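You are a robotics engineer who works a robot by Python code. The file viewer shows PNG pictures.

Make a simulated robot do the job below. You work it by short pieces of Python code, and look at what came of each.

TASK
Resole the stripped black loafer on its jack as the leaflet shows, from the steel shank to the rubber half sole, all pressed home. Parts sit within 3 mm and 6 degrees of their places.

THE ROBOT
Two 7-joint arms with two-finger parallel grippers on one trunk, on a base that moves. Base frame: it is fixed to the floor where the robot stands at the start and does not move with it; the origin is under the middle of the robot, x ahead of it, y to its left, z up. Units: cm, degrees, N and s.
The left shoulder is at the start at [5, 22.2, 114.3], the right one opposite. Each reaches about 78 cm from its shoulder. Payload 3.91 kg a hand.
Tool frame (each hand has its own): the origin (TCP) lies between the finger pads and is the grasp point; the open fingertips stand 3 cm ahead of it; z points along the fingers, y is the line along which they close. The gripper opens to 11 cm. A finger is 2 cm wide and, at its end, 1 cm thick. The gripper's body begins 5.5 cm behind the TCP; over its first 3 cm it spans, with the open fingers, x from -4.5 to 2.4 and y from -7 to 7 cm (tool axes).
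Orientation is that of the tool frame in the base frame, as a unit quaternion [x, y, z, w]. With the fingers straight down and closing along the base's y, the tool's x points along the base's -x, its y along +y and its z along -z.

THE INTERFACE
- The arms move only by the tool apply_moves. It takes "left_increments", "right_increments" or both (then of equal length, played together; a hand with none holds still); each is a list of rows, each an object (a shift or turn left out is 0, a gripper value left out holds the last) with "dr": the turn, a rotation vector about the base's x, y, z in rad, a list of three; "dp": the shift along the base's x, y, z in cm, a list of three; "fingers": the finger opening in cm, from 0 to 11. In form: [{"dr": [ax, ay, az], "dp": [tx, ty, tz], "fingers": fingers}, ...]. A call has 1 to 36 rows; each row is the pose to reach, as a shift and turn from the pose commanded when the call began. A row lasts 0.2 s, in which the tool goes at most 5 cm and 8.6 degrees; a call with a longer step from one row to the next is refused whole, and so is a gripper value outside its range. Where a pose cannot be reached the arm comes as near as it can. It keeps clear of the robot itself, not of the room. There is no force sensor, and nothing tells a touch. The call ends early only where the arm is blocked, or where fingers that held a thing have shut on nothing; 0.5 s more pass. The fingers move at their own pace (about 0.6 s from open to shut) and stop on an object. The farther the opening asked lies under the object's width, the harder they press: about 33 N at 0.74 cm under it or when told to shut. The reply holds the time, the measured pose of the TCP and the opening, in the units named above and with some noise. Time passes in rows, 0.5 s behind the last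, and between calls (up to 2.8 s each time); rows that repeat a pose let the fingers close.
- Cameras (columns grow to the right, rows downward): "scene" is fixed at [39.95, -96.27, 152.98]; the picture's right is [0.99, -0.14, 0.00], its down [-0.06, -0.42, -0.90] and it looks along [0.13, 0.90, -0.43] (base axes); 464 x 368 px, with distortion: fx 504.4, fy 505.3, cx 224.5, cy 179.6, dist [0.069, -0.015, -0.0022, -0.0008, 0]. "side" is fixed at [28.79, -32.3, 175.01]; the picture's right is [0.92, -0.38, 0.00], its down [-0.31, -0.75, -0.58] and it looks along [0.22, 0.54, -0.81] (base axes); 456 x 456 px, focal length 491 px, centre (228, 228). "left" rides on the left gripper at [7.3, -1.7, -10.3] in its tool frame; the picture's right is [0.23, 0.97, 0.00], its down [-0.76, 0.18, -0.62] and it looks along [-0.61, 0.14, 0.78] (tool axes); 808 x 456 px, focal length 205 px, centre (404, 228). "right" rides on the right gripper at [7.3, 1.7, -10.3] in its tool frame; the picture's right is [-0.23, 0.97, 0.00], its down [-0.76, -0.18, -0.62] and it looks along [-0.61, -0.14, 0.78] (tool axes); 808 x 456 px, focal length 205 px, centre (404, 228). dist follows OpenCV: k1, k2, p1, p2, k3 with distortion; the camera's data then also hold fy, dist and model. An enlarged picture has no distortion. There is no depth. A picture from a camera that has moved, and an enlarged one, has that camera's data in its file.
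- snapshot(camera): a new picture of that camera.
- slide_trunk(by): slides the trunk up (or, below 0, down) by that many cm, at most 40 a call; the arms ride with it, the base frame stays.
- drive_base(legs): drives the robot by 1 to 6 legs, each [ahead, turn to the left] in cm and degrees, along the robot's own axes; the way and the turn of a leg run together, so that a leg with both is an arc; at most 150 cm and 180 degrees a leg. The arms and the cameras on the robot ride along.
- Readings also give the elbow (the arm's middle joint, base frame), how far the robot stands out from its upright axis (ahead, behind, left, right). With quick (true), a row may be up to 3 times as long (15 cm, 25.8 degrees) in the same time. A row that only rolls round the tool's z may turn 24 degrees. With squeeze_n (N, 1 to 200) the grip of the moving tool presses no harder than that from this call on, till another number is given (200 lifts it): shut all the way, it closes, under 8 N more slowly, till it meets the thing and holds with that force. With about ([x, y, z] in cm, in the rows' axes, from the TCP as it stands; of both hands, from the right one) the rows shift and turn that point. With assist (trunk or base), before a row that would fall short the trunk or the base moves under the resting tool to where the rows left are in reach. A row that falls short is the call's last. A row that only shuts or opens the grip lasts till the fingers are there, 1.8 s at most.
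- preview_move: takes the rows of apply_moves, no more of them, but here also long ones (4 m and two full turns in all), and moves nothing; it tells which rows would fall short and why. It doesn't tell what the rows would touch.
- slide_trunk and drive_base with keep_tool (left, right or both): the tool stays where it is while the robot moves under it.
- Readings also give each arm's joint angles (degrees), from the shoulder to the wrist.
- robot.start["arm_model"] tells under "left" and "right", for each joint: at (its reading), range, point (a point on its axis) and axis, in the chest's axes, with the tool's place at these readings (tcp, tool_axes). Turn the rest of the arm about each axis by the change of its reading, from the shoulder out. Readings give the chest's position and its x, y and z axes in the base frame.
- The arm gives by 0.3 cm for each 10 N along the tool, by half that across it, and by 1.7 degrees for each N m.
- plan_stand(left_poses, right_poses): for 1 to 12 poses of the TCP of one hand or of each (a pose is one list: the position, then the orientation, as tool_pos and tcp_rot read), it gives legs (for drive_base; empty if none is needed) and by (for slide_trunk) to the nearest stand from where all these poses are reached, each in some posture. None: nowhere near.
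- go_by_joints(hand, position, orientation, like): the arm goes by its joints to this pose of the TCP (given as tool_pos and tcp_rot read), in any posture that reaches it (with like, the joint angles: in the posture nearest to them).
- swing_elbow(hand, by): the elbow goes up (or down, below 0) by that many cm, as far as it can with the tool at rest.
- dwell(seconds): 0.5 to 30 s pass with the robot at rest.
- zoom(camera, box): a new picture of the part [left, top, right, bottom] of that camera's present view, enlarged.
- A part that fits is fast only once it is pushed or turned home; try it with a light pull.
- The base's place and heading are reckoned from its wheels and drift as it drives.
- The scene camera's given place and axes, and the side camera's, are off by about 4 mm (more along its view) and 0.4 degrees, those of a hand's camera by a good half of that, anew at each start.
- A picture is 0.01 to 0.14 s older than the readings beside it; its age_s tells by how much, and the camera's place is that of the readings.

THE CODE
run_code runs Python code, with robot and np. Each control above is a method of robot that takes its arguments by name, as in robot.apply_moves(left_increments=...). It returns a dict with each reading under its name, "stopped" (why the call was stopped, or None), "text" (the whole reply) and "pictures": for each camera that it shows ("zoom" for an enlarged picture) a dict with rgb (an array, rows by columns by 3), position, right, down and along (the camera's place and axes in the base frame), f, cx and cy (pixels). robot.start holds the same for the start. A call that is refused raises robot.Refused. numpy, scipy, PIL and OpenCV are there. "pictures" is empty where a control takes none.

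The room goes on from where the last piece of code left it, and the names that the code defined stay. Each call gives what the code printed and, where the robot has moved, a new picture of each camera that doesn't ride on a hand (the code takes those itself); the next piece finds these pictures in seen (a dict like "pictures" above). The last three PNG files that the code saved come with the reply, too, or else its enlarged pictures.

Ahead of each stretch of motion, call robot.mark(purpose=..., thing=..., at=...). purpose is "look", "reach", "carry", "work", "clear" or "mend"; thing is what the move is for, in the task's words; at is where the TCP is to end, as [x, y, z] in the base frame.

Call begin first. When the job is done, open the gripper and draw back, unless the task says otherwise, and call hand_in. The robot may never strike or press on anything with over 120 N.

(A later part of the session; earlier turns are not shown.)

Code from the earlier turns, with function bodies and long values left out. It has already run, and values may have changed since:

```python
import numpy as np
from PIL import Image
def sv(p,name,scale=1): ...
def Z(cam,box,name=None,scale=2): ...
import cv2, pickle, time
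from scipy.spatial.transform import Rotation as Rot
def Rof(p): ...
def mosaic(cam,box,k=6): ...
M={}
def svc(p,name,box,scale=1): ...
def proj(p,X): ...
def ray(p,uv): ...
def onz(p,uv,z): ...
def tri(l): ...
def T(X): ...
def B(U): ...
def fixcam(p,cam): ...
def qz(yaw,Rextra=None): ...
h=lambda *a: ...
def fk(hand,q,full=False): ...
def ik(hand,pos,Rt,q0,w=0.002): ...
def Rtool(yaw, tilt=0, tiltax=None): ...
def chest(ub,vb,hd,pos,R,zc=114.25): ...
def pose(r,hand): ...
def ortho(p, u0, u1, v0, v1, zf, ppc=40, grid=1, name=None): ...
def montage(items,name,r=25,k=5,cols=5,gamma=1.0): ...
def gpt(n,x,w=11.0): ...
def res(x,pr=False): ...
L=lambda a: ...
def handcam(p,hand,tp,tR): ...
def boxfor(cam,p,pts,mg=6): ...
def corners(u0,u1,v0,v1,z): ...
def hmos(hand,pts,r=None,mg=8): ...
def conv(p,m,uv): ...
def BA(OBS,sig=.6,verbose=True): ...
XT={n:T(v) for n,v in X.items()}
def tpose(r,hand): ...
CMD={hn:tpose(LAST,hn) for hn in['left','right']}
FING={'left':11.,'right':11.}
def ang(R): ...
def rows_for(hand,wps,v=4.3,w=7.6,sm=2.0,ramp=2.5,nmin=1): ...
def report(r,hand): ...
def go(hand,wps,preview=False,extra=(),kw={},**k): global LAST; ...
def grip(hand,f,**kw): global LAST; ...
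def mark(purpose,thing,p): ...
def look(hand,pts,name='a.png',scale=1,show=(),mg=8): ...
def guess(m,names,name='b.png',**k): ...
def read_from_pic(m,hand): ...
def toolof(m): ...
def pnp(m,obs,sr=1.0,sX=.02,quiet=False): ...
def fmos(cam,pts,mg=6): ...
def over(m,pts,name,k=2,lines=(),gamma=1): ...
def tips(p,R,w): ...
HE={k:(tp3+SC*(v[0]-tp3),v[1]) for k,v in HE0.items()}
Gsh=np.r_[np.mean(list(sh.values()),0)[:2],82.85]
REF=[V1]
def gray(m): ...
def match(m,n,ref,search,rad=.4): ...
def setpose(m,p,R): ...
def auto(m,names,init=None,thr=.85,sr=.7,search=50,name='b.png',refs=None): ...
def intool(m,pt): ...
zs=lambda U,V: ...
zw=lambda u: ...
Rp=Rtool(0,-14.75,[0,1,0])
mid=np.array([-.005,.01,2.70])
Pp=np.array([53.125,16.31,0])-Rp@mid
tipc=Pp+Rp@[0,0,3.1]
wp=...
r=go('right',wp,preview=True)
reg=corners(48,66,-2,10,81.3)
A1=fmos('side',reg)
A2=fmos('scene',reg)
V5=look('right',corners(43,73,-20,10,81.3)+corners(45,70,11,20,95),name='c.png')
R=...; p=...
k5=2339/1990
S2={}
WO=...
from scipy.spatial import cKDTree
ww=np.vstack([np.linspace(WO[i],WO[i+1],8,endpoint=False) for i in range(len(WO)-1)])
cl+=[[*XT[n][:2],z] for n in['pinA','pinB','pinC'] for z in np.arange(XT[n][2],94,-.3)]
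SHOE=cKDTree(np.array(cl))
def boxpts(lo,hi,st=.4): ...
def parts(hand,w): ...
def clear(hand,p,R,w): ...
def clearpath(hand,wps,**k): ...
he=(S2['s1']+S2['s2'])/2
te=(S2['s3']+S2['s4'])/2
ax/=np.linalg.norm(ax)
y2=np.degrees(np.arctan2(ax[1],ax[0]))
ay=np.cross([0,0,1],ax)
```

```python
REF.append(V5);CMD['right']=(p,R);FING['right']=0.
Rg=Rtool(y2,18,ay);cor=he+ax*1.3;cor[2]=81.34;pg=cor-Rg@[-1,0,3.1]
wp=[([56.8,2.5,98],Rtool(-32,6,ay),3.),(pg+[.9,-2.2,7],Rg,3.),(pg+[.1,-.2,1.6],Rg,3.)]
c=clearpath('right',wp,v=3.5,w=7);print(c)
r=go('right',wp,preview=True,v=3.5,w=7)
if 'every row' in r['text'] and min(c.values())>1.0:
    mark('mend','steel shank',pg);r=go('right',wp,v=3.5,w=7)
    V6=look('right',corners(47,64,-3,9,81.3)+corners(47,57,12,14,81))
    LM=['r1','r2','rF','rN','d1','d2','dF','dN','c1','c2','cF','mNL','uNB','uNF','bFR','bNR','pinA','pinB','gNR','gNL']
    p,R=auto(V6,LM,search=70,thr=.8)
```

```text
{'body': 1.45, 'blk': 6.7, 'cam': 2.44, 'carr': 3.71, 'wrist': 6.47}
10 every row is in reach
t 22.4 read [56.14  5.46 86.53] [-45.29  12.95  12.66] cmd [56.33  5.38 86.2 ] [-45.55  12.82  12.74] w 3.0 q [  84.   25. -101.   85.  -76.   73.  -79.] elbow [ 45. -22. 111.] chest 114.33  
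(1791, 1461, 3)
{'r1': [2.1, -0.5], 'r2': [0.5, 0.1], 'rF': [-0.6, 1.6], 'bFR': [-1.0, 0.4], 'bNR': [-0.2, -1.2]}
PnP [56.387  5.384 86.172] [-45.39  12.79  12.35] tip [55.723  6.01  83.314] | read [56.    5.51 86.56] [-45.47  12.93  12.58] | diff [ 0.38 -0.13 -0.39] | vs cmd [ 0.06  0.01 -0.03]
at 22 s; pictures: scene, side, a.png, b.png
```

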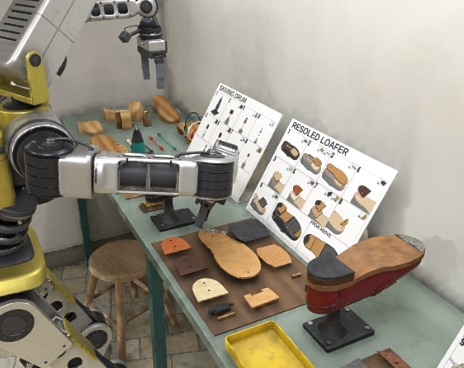

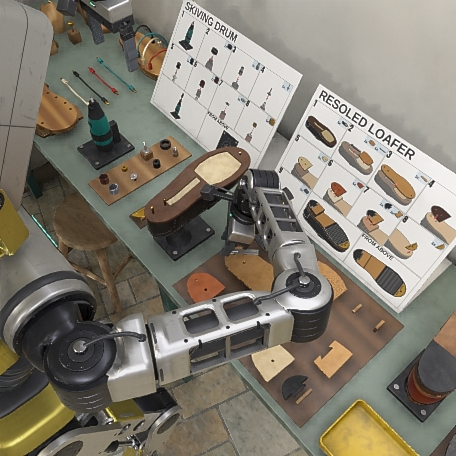

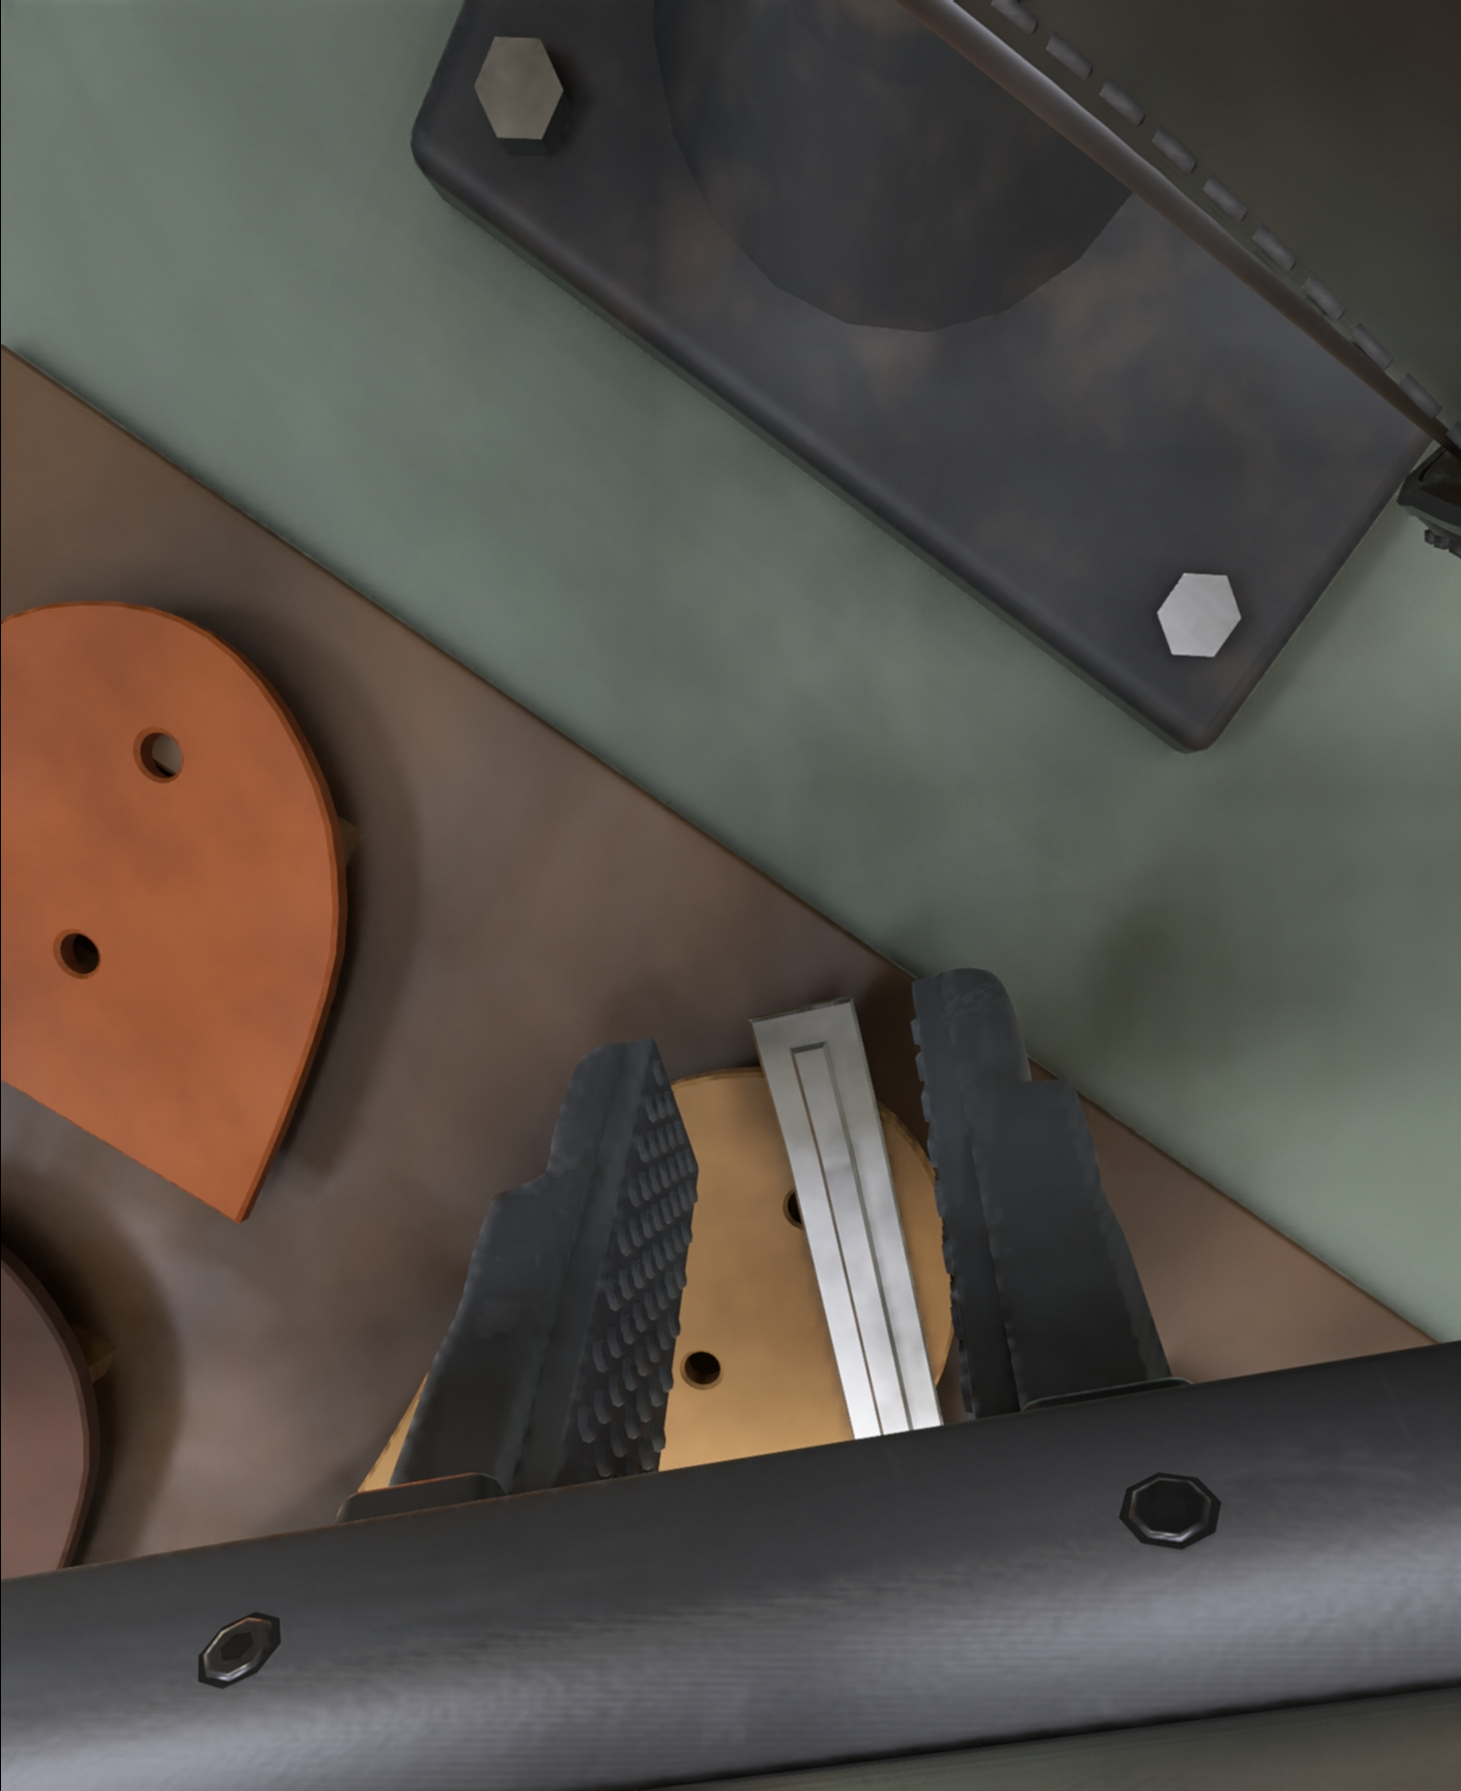

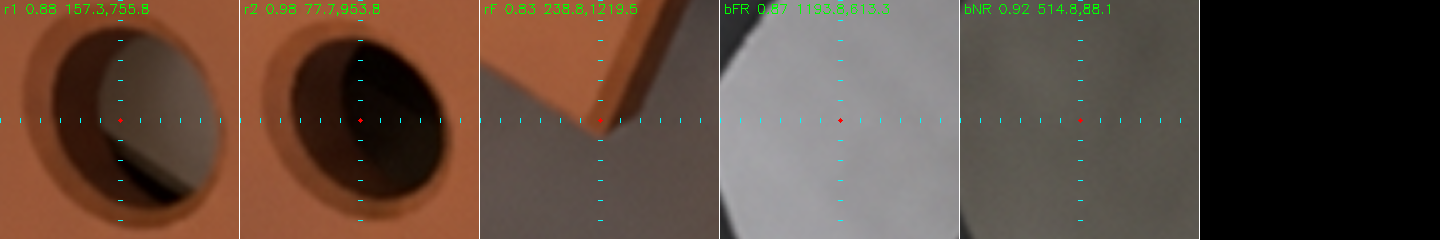

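```python
XT['h2']=np.array([57.0,.96,81.32]);XT['h3']=np.array([56.53,-19.35,82.93])
o=dict(r1=(158.5,755),r2=(77,953.5),rF=(239,1220),bFR=(1199,615),bNR=(519,88),h2=(701,1369.5))
p,R=pnp(V6,o);REF.append(V6)
a_=T(onz(V6,(751,1021),81.97));b_=T(onz(V6,(853,1000),81.97));print(a_,b_,(a_+b_)/2,he)
he=(he+(a_+b_)/2)/2
cor=he+ax*1.3;cor[2]=81.33;pg=cor-Rg@[-1,0,3.1]
CMD['right']=(p,R)
r=go('right',[(pg,Rg,2.1)],v=.8)
V7=look('right',corners(47,64,-3,9,81.3)+corners(47,57,12,14,81))
p,R=auto(V7,list(o),refs=[V6],name=None);print('low corner',p+R@[-1,0,3.1])
s=fmos('scene',corners(53,62,0,8,81.5));over(s,tips(p,R,2.3),'b.png',3,gamma=.7);
```

```text
{'r1': [0.0, -0.2], 'r2': [-0.9, 0.1], 'rF': [1.1, -0.5], 'bFR': [0.4, -0.1], 'bNR': [-0.2, 0.5], 'h2': [-0.3, 0.3]}
PnP [56.384  5.379 86.077] [-45.31  13.16  12.4 ] tip [55.701  6.006 83.224] | read [56.    5.51 86.56] [-45.47  12.93  12.58] | diff [ 0.38 -0.14 -0.48] | vs cmd [ 0.05  0.   -0.12]
[54.7822311  6.02462   81.97     ] [55.75125494  7.01702667 81.97      ] [55.26674302  6.52082334 81.97      ] [55.29141019  6.48503259 81.98871728]
t 23.3 read [55.82  5.68 85.07] [-45.79  12.6   13.21] cmd [56.22  5.59 84.59] [-45.55  12.82  12.74] w 2.12 q [  83.   25. -101.   86.  -77.   71.  -78.] elbow [ 45. -22. 111.] chest 114.33  
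(1902, 1559, 3)
{'r1': [0.1, -0.1], 'r2': [-0.1, 0.0], 'rF': [-0.0, 0.1], 'bFR': [-0.1, -0.0], 'bNR': [0.0, -0.0]}
PnP [56.14   5.562 84.657] [-45.76  12.8   13.04] tip [55.475  6.222 81.807] | read [55.81  5.83 85.24] [-45.79  12.55  13.17] | diff [ 0.33 -0.27 -0.58] | vs cmd [-0.08 -0.03  0.07]
low corner [56.13293613  5.58085108 81.39993447]
at 23 s; pictures: scene, side, a.png, b.png
```

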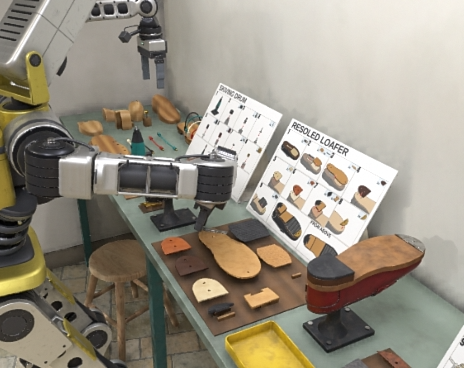

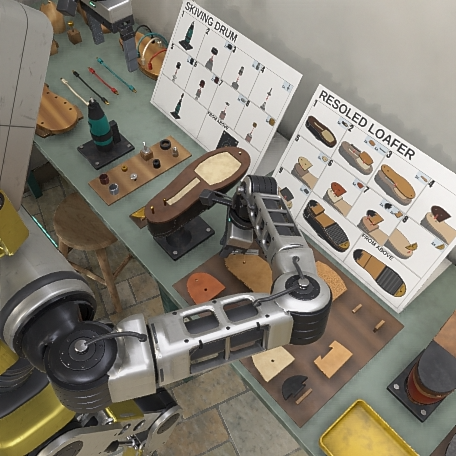

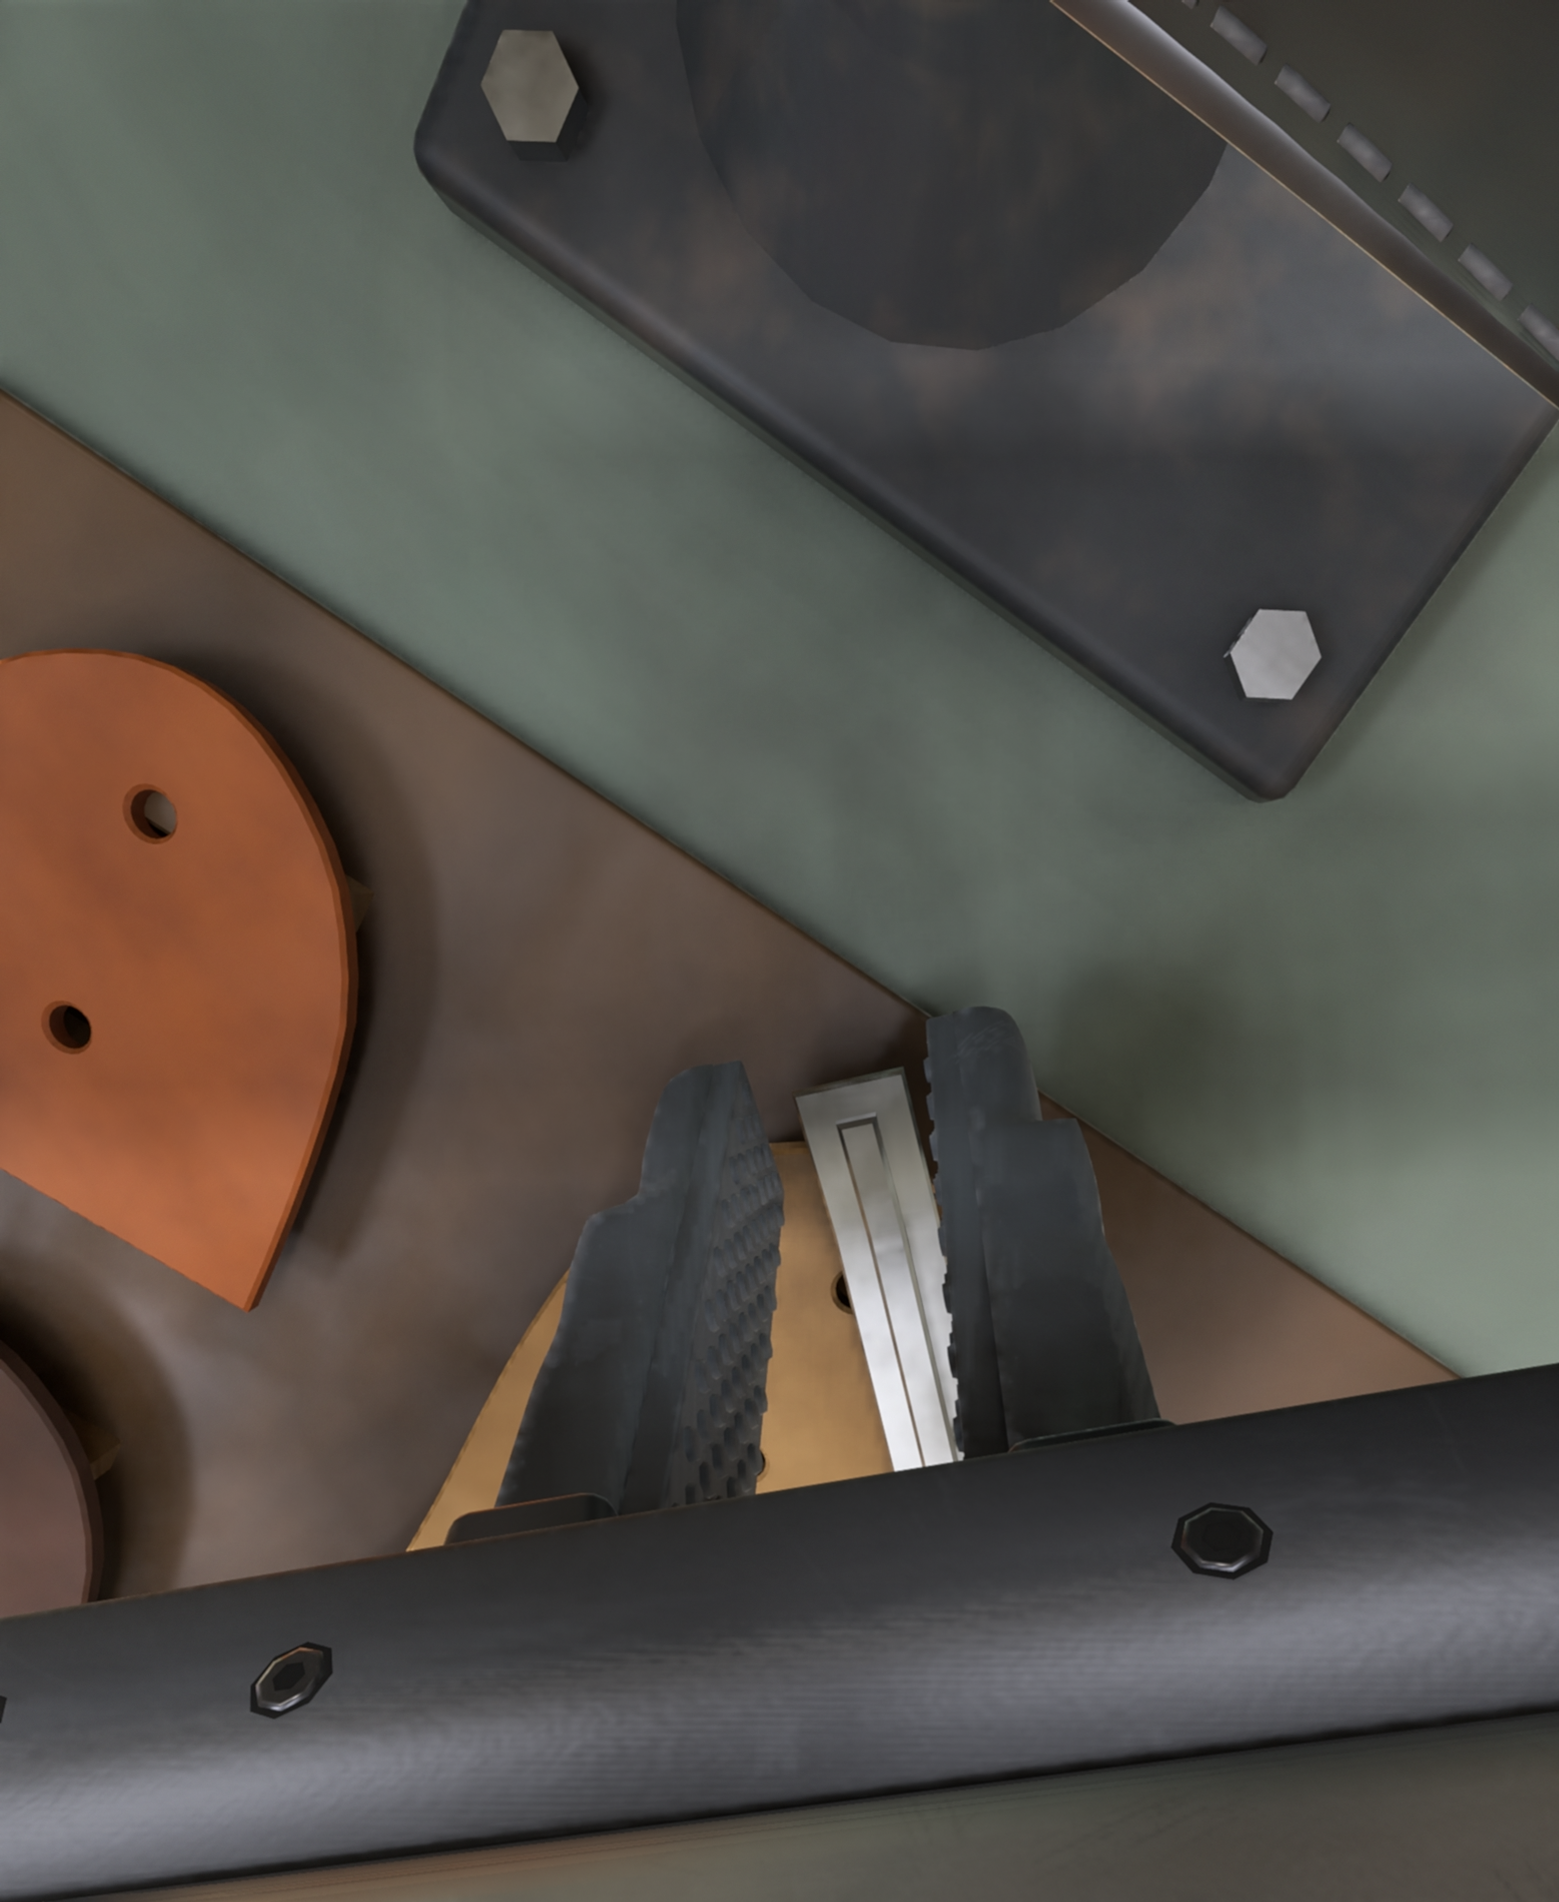

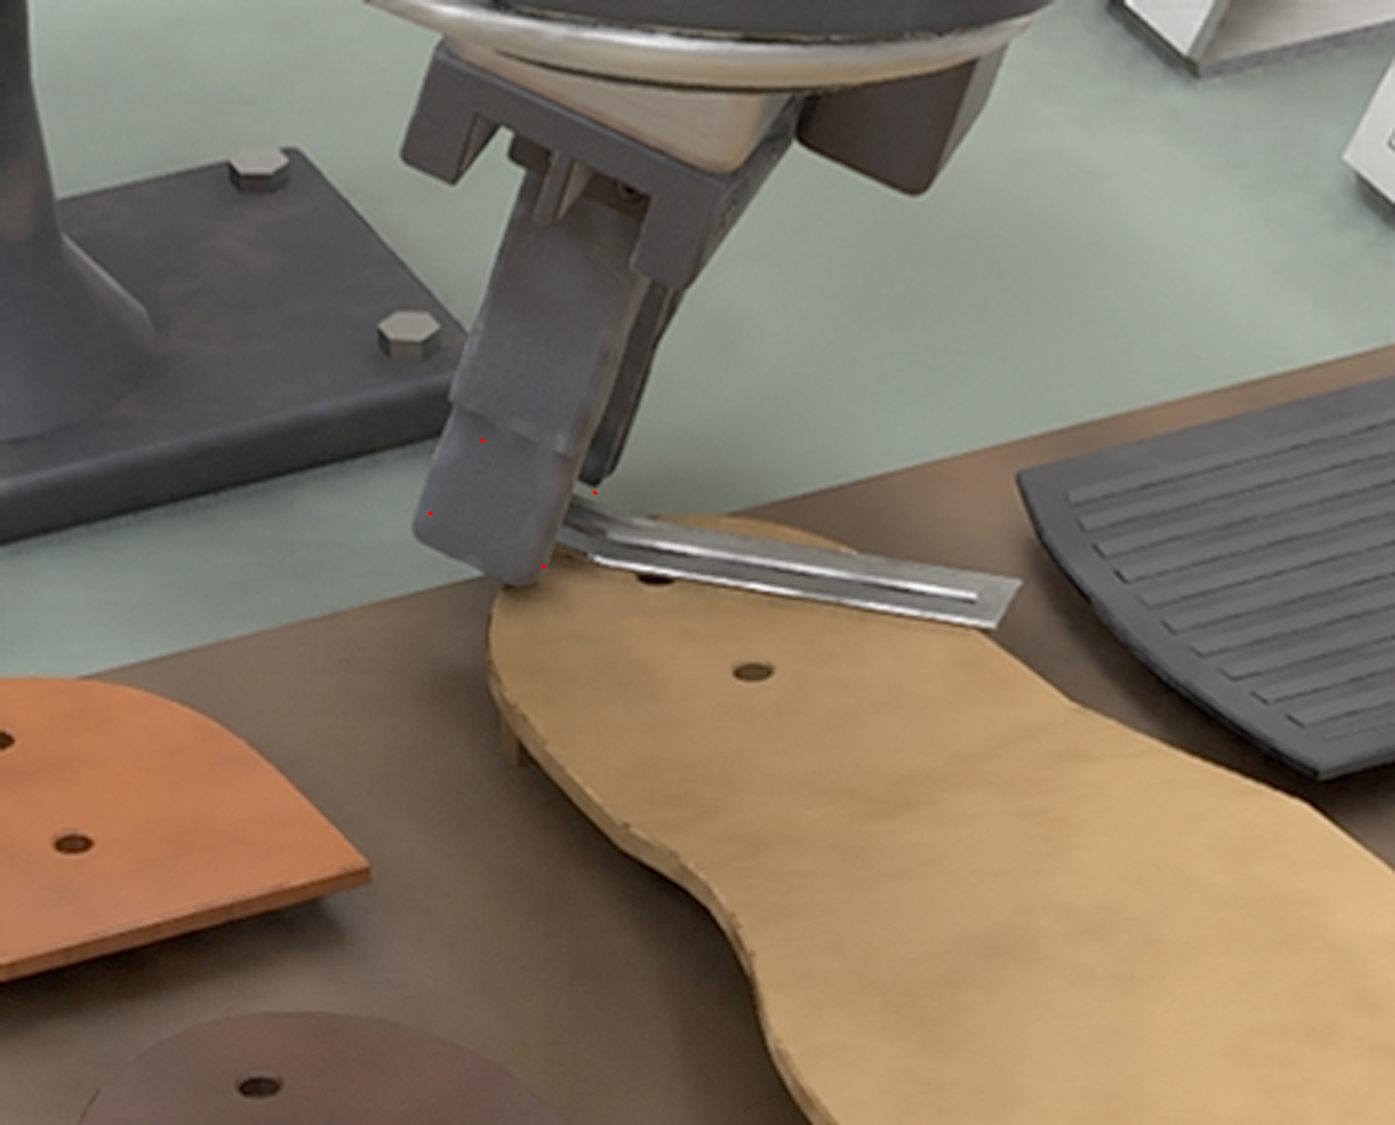

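```python
pg2=pg+[.07,.03,-.12]
r=go('right',[(pg2,)],extra=[0],kw=dict(squeeze_n=6))
V8=look('right',corners(47,64,-3,9,81.3)+corners(47,57,12,14,81),name=None)
p,R=auto(V8,list(o),refs=[V6],name=None);print('low corner',p+R@[-1,0,3.1])
s=fmos('scene',corners(53,62,0,8,81.5));over(s,tips(p,R,1.5),'b.png',3,gamma=.7);svc(V8,'a.png',(500,900,1300,1600),1.5)
```

```text
t 24.3 read [55.9   5.85 84.93] [-45.79  12.66  13.11] cmd [56.29  5.62 84.47] [-45.55  12.82  12.74] w 1.36 q [  83.   25. -101.   85.  -77.   71.  -78.] elbow [ 46. -22. 111.] chest 114.33  
(1908, 1565, 3)
{'r1': [0.2, -0.2], 'r2': [-0.1, 0.0], 'rF': [0.0, 0.1], 'bFR': [-0.0, -0.0], 'bNR': [-0.1, 0.0]}
PnP [56.191  5.675 84.456] [-45.81  12.83  13.01] tip [55.525  6.334 81.606] | read [55.83  5.79 85.08] [-45.82  12.67  13.11] | diff [ 0.37 -0.11 -0.63] | vs cmd [-0.1   0.05 -0.01]
low corner [56.18254084  5.6920214  81.19847684]
at 24 s; pictures: scene, side, b.png, a.png
```

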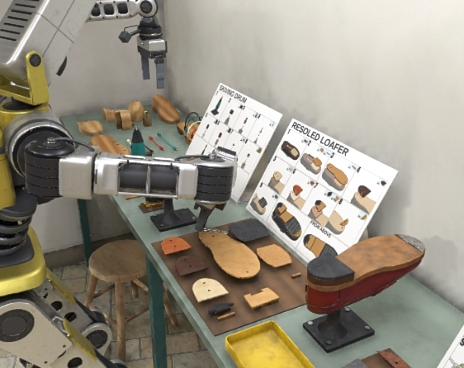

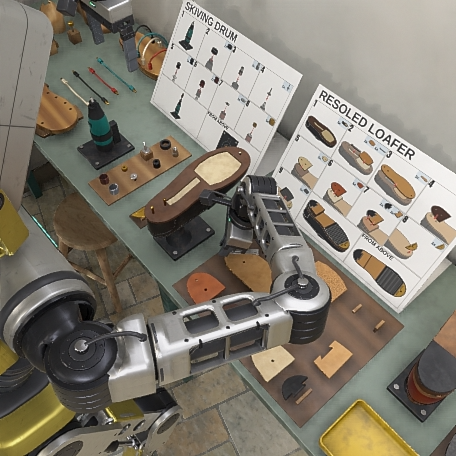

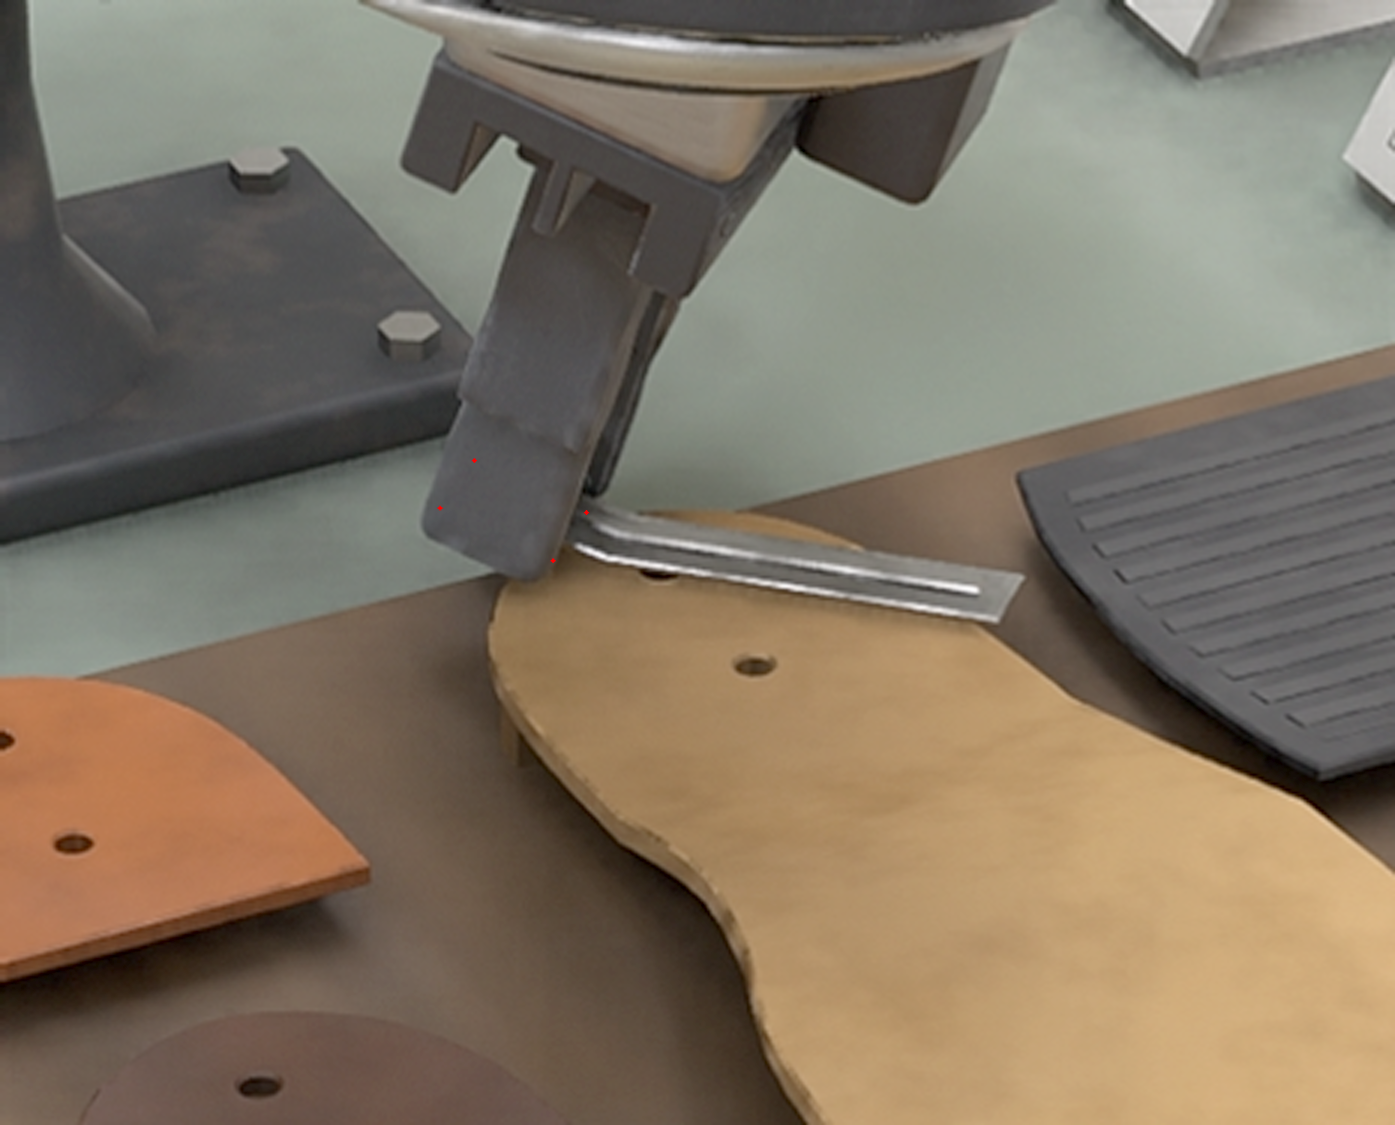

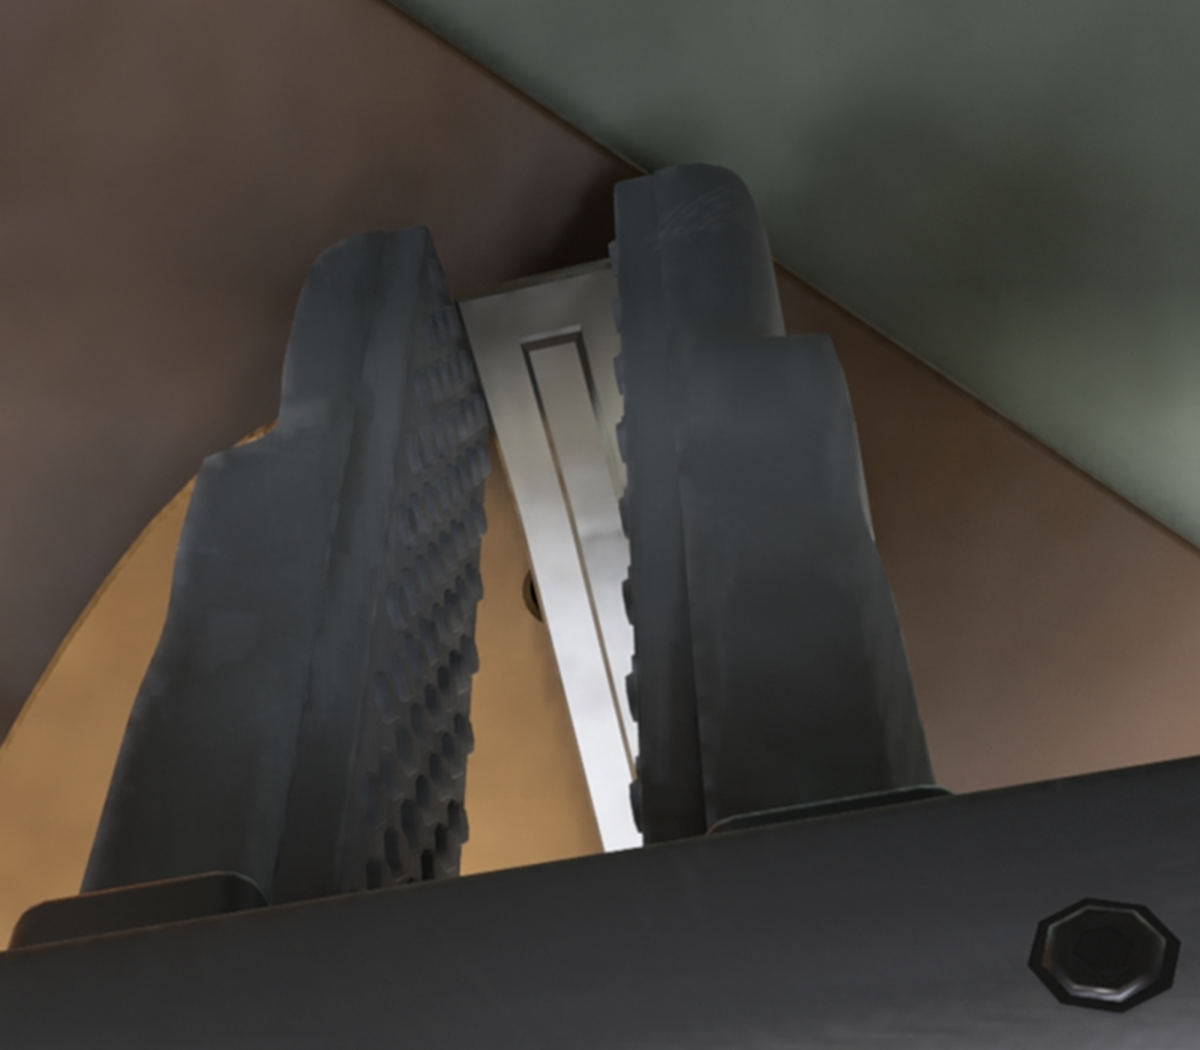

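```python
P8=(p,R)
a_=T(onz(s,np.array((1025,574))/3,81.53));b_=T(onz(s,np.array((998,620))/3,81.53))
SH={'s3':intool(V8,a_),'s4':intool(V8,b_),'s1':intool(V8,T(onz(V8,(500+459/1.5,900+302/1.5),81.88)))};print(SH)
mark('mend','steel shank',[49.3,16.3,98])
r=go('right',[(pg2+[.3,-.8,1.8],)],v=.8)
V9=look('right',corners(47,64,-3,9,81.3)+corners(47,57,12,14,81),name=None)
p,R=auto(V9,list(o),refs=[V6],name=None)
s=fmos('scene',corners(53,62,0,8,82));over(s,tips(p,R,1.5)+[p+R@v for v in SH.values()],'b.png',3,gamma=.7)
def tipcrop(m,k=1.3):
    p_,R_=toolof(m);c=proj(m,B(p_+R_@[0,0,3]));A=np.array([[k,0,-k*(c[0]-250)],[0,k,-k*(c[1]-150)]]);return cv2.warpAffine(m['rgb'],A,(int(500*k),int(560*k)),flags=cv2.INTER_CUBIC)
Image.fromarray(np.hstack([tipcrop(V8),tipcrop(V9)])).save('a.png')
```

```text
{'s3': array([-7.61575112,  0.7149844 ,  0.57775856]), 's4': array([-7.62576483, -0.68419888,  0.57183016]), 's1': array([ 0.3301501 , -0.6670526 ,  2.81856882])}
t 25.7 read [56.27  5.   86.78] [-45.79  12.66  13.11] cmd [56.59  4.82 86.27] [-45.55  12.82  12.74] w 1.36 q [  84.   26. -100.   86.  -76.   72.  -79.] elbow [ 45. -23. 111.] chest 114.33  
(1795, 1457, 3)
{'r1': [-0.1, 0.2], 'r2': [0.0, -0.1], 'rF': [-0.0, -0.0], 'bFR': [-0.1, -0.1], 'bNR': [0.2, -0.0]}
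PnP [56.534  4.778 86.175] [-45.81  12.78  12.94] tip [55.87   5.433 83.324] | read [56.29  5.1  86.69] [-45.84  12.6   13.17] | diff [ 0.24 -0.32 -0.51] | vs cmd [-0.05 -0.05 -0.09]
at 26 s; pictures: scene, side, b.png, a.png
```

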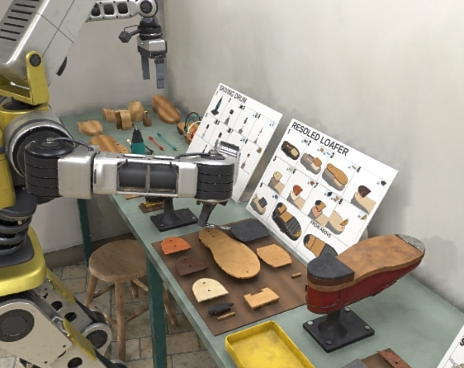

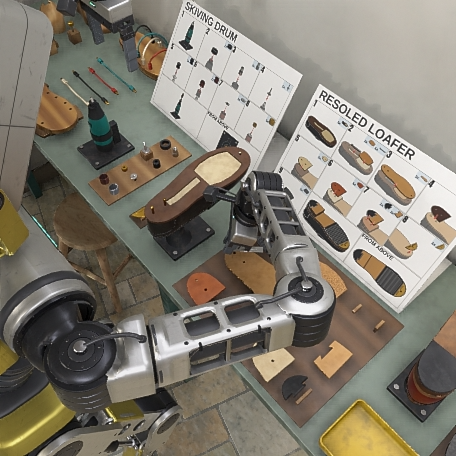

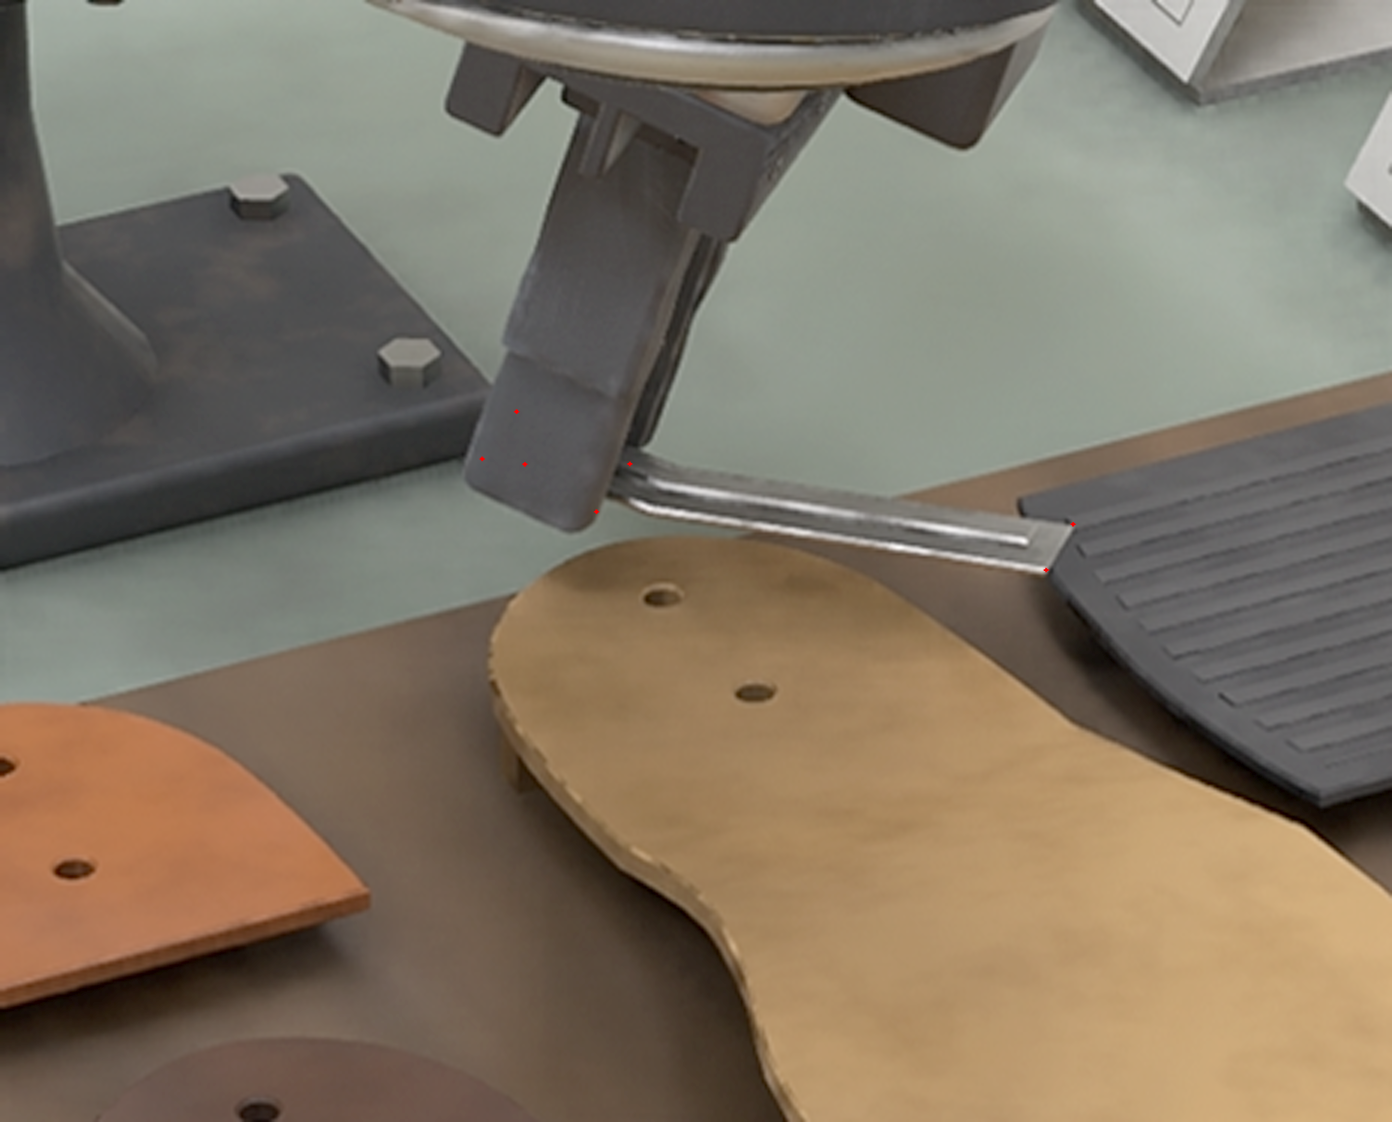

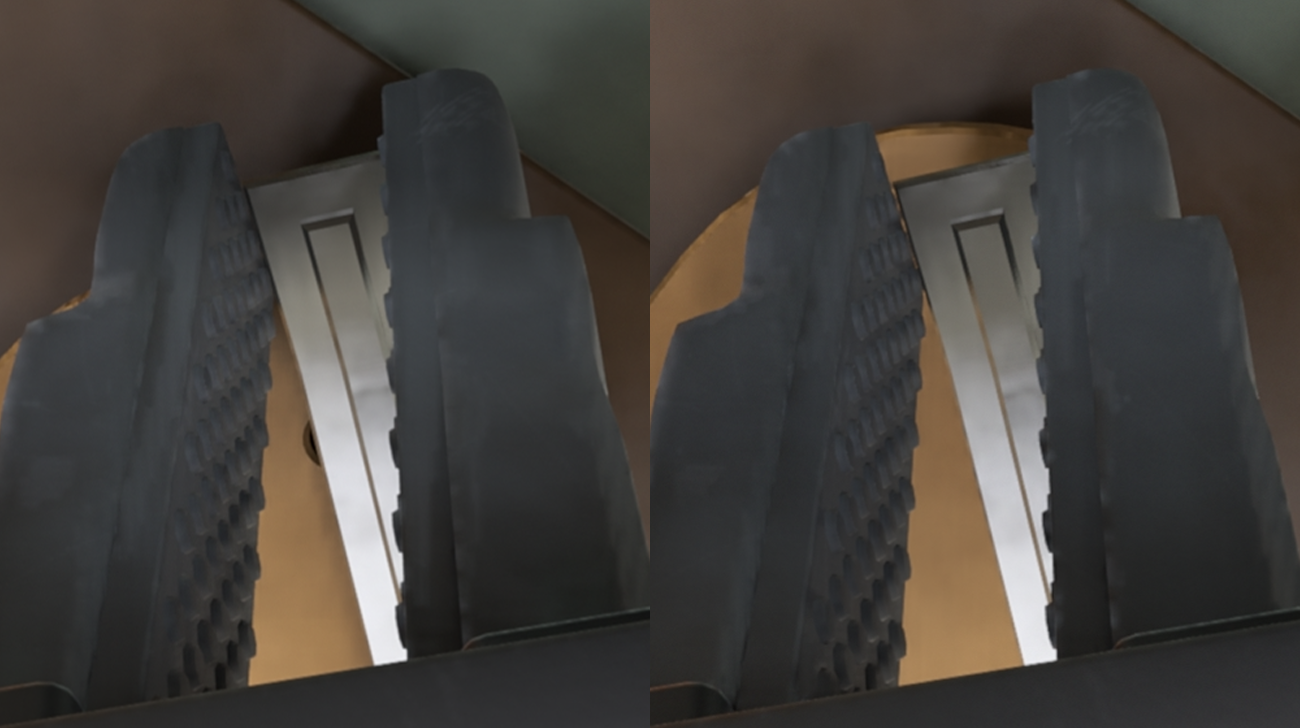

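```python
CMD['right']=(p+[0,0,.04],R)
Rp=Rtool(0,5.5,[0,1,0]);HEt=np.array([.33,.01,2.82]);TEt=np.array([-7.62,.015,.575]);mid=(HEt+TEt)/2
Pp=np.array([53.125,16.31,0])-Rp@mid;Pp[2]=94.43-(Rp@[-1,0,3.04])[2];print(Pp)
wp=[(p+[.8,-2.5,6],),([55,2.5,101],Rtool(-24,10,[.3,.95,0])),([51.5,10,103.5],Rtool(-7,6.5,[0,1,0])),(Pp+[.2,-.3,4.5],Rp),(Pp+[.15,0,2.8],Rp)]
c=clearpath('right',wp,v=3.5,w=6);print(c)
r=go('right',wp,preview=True,v=3.5,w=6)
SHL=['pinA','pinB','pinC','gNL','gNR','gFL','gFR','kNL','kNR','kFL','kFR']
if 'every row' in r['text'] and min(c.values())>1.0:
    mark('carry','steel shank',Pp);r=go('right',wp,v=3.5,w=6)
    V10=look('right',corners(42,60,11,21,95.5)+corners(42,54,-2,29,81))
    p,R=auto(V10,SHL+['r1','r2','eH','eN','eF','mNL','rF','rN','d1','d2'],search=70,thr=.8,name=None)
    s=fmos('scene',corners(44,60,13,20,96.5));over(s,tips(p,R,1.5)+[p+R@v for v in SH.values()],'b.png',3,gamma=.7)
    def lmos(pts,mg=6):
        m=mosaic('left',boxfor('left',M['left3'],pts,mg));m.update(C=M['left3']['C'],R=M['left3']['R'],hand='left');return m
    l=lmos(corners(47,60,13,19,95)+corners(47,60,13,19,99.5));over(l,tips(p,R,1.5)+[p+R@v for v in SH.values()]+[XT[n] for n in SHL],'c.png',1)
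```

```text
[49.65947902 16.2975     97.5518502 ]
{'body': 2.28, 'blk': 7.57, 'cam': 3.22, 'carr': 5.77, 'wrist': 7.43}
14 every row is in reach
t 28.8 read [ 49.63  16.5  100.75] [0.08 5.64 0.33] cmd [ 49.81  16.3  100.35] [ 0.   5.5 -0. ] w 1.36 q [101.   5. -92.  90. -74.  90. -95.] elbow [ 47. -12. 120.] chest 114.28  
(1433, 1498, 3)
{'gNL': [-0.2, 0.1], 'r1': [0.5, -0.0], 'r2': [-0.5, -0.2], 'eH': [0.2, 0.1], 'eN': [0.2, -0.1], 'eF': [-0.5, -0.7], 'mNL': [1.6, 0.1], 'rF': [-1.1, 0.1], 'rN': [0.0, 0.4]}
PnP [ 49.858  16.317 100.577] [0.12 5.47 0.35] tip [49.572 16.335 97.591] | read [ 49.69  16.58 100.92] [0.2  5.49 0.11] | diff [ 0.17 -0.26 -0.35] | vs cmd [0.05 0.02 0.23]
at 29 s; pictures: scene, side, a.png, b.png, c.png
```

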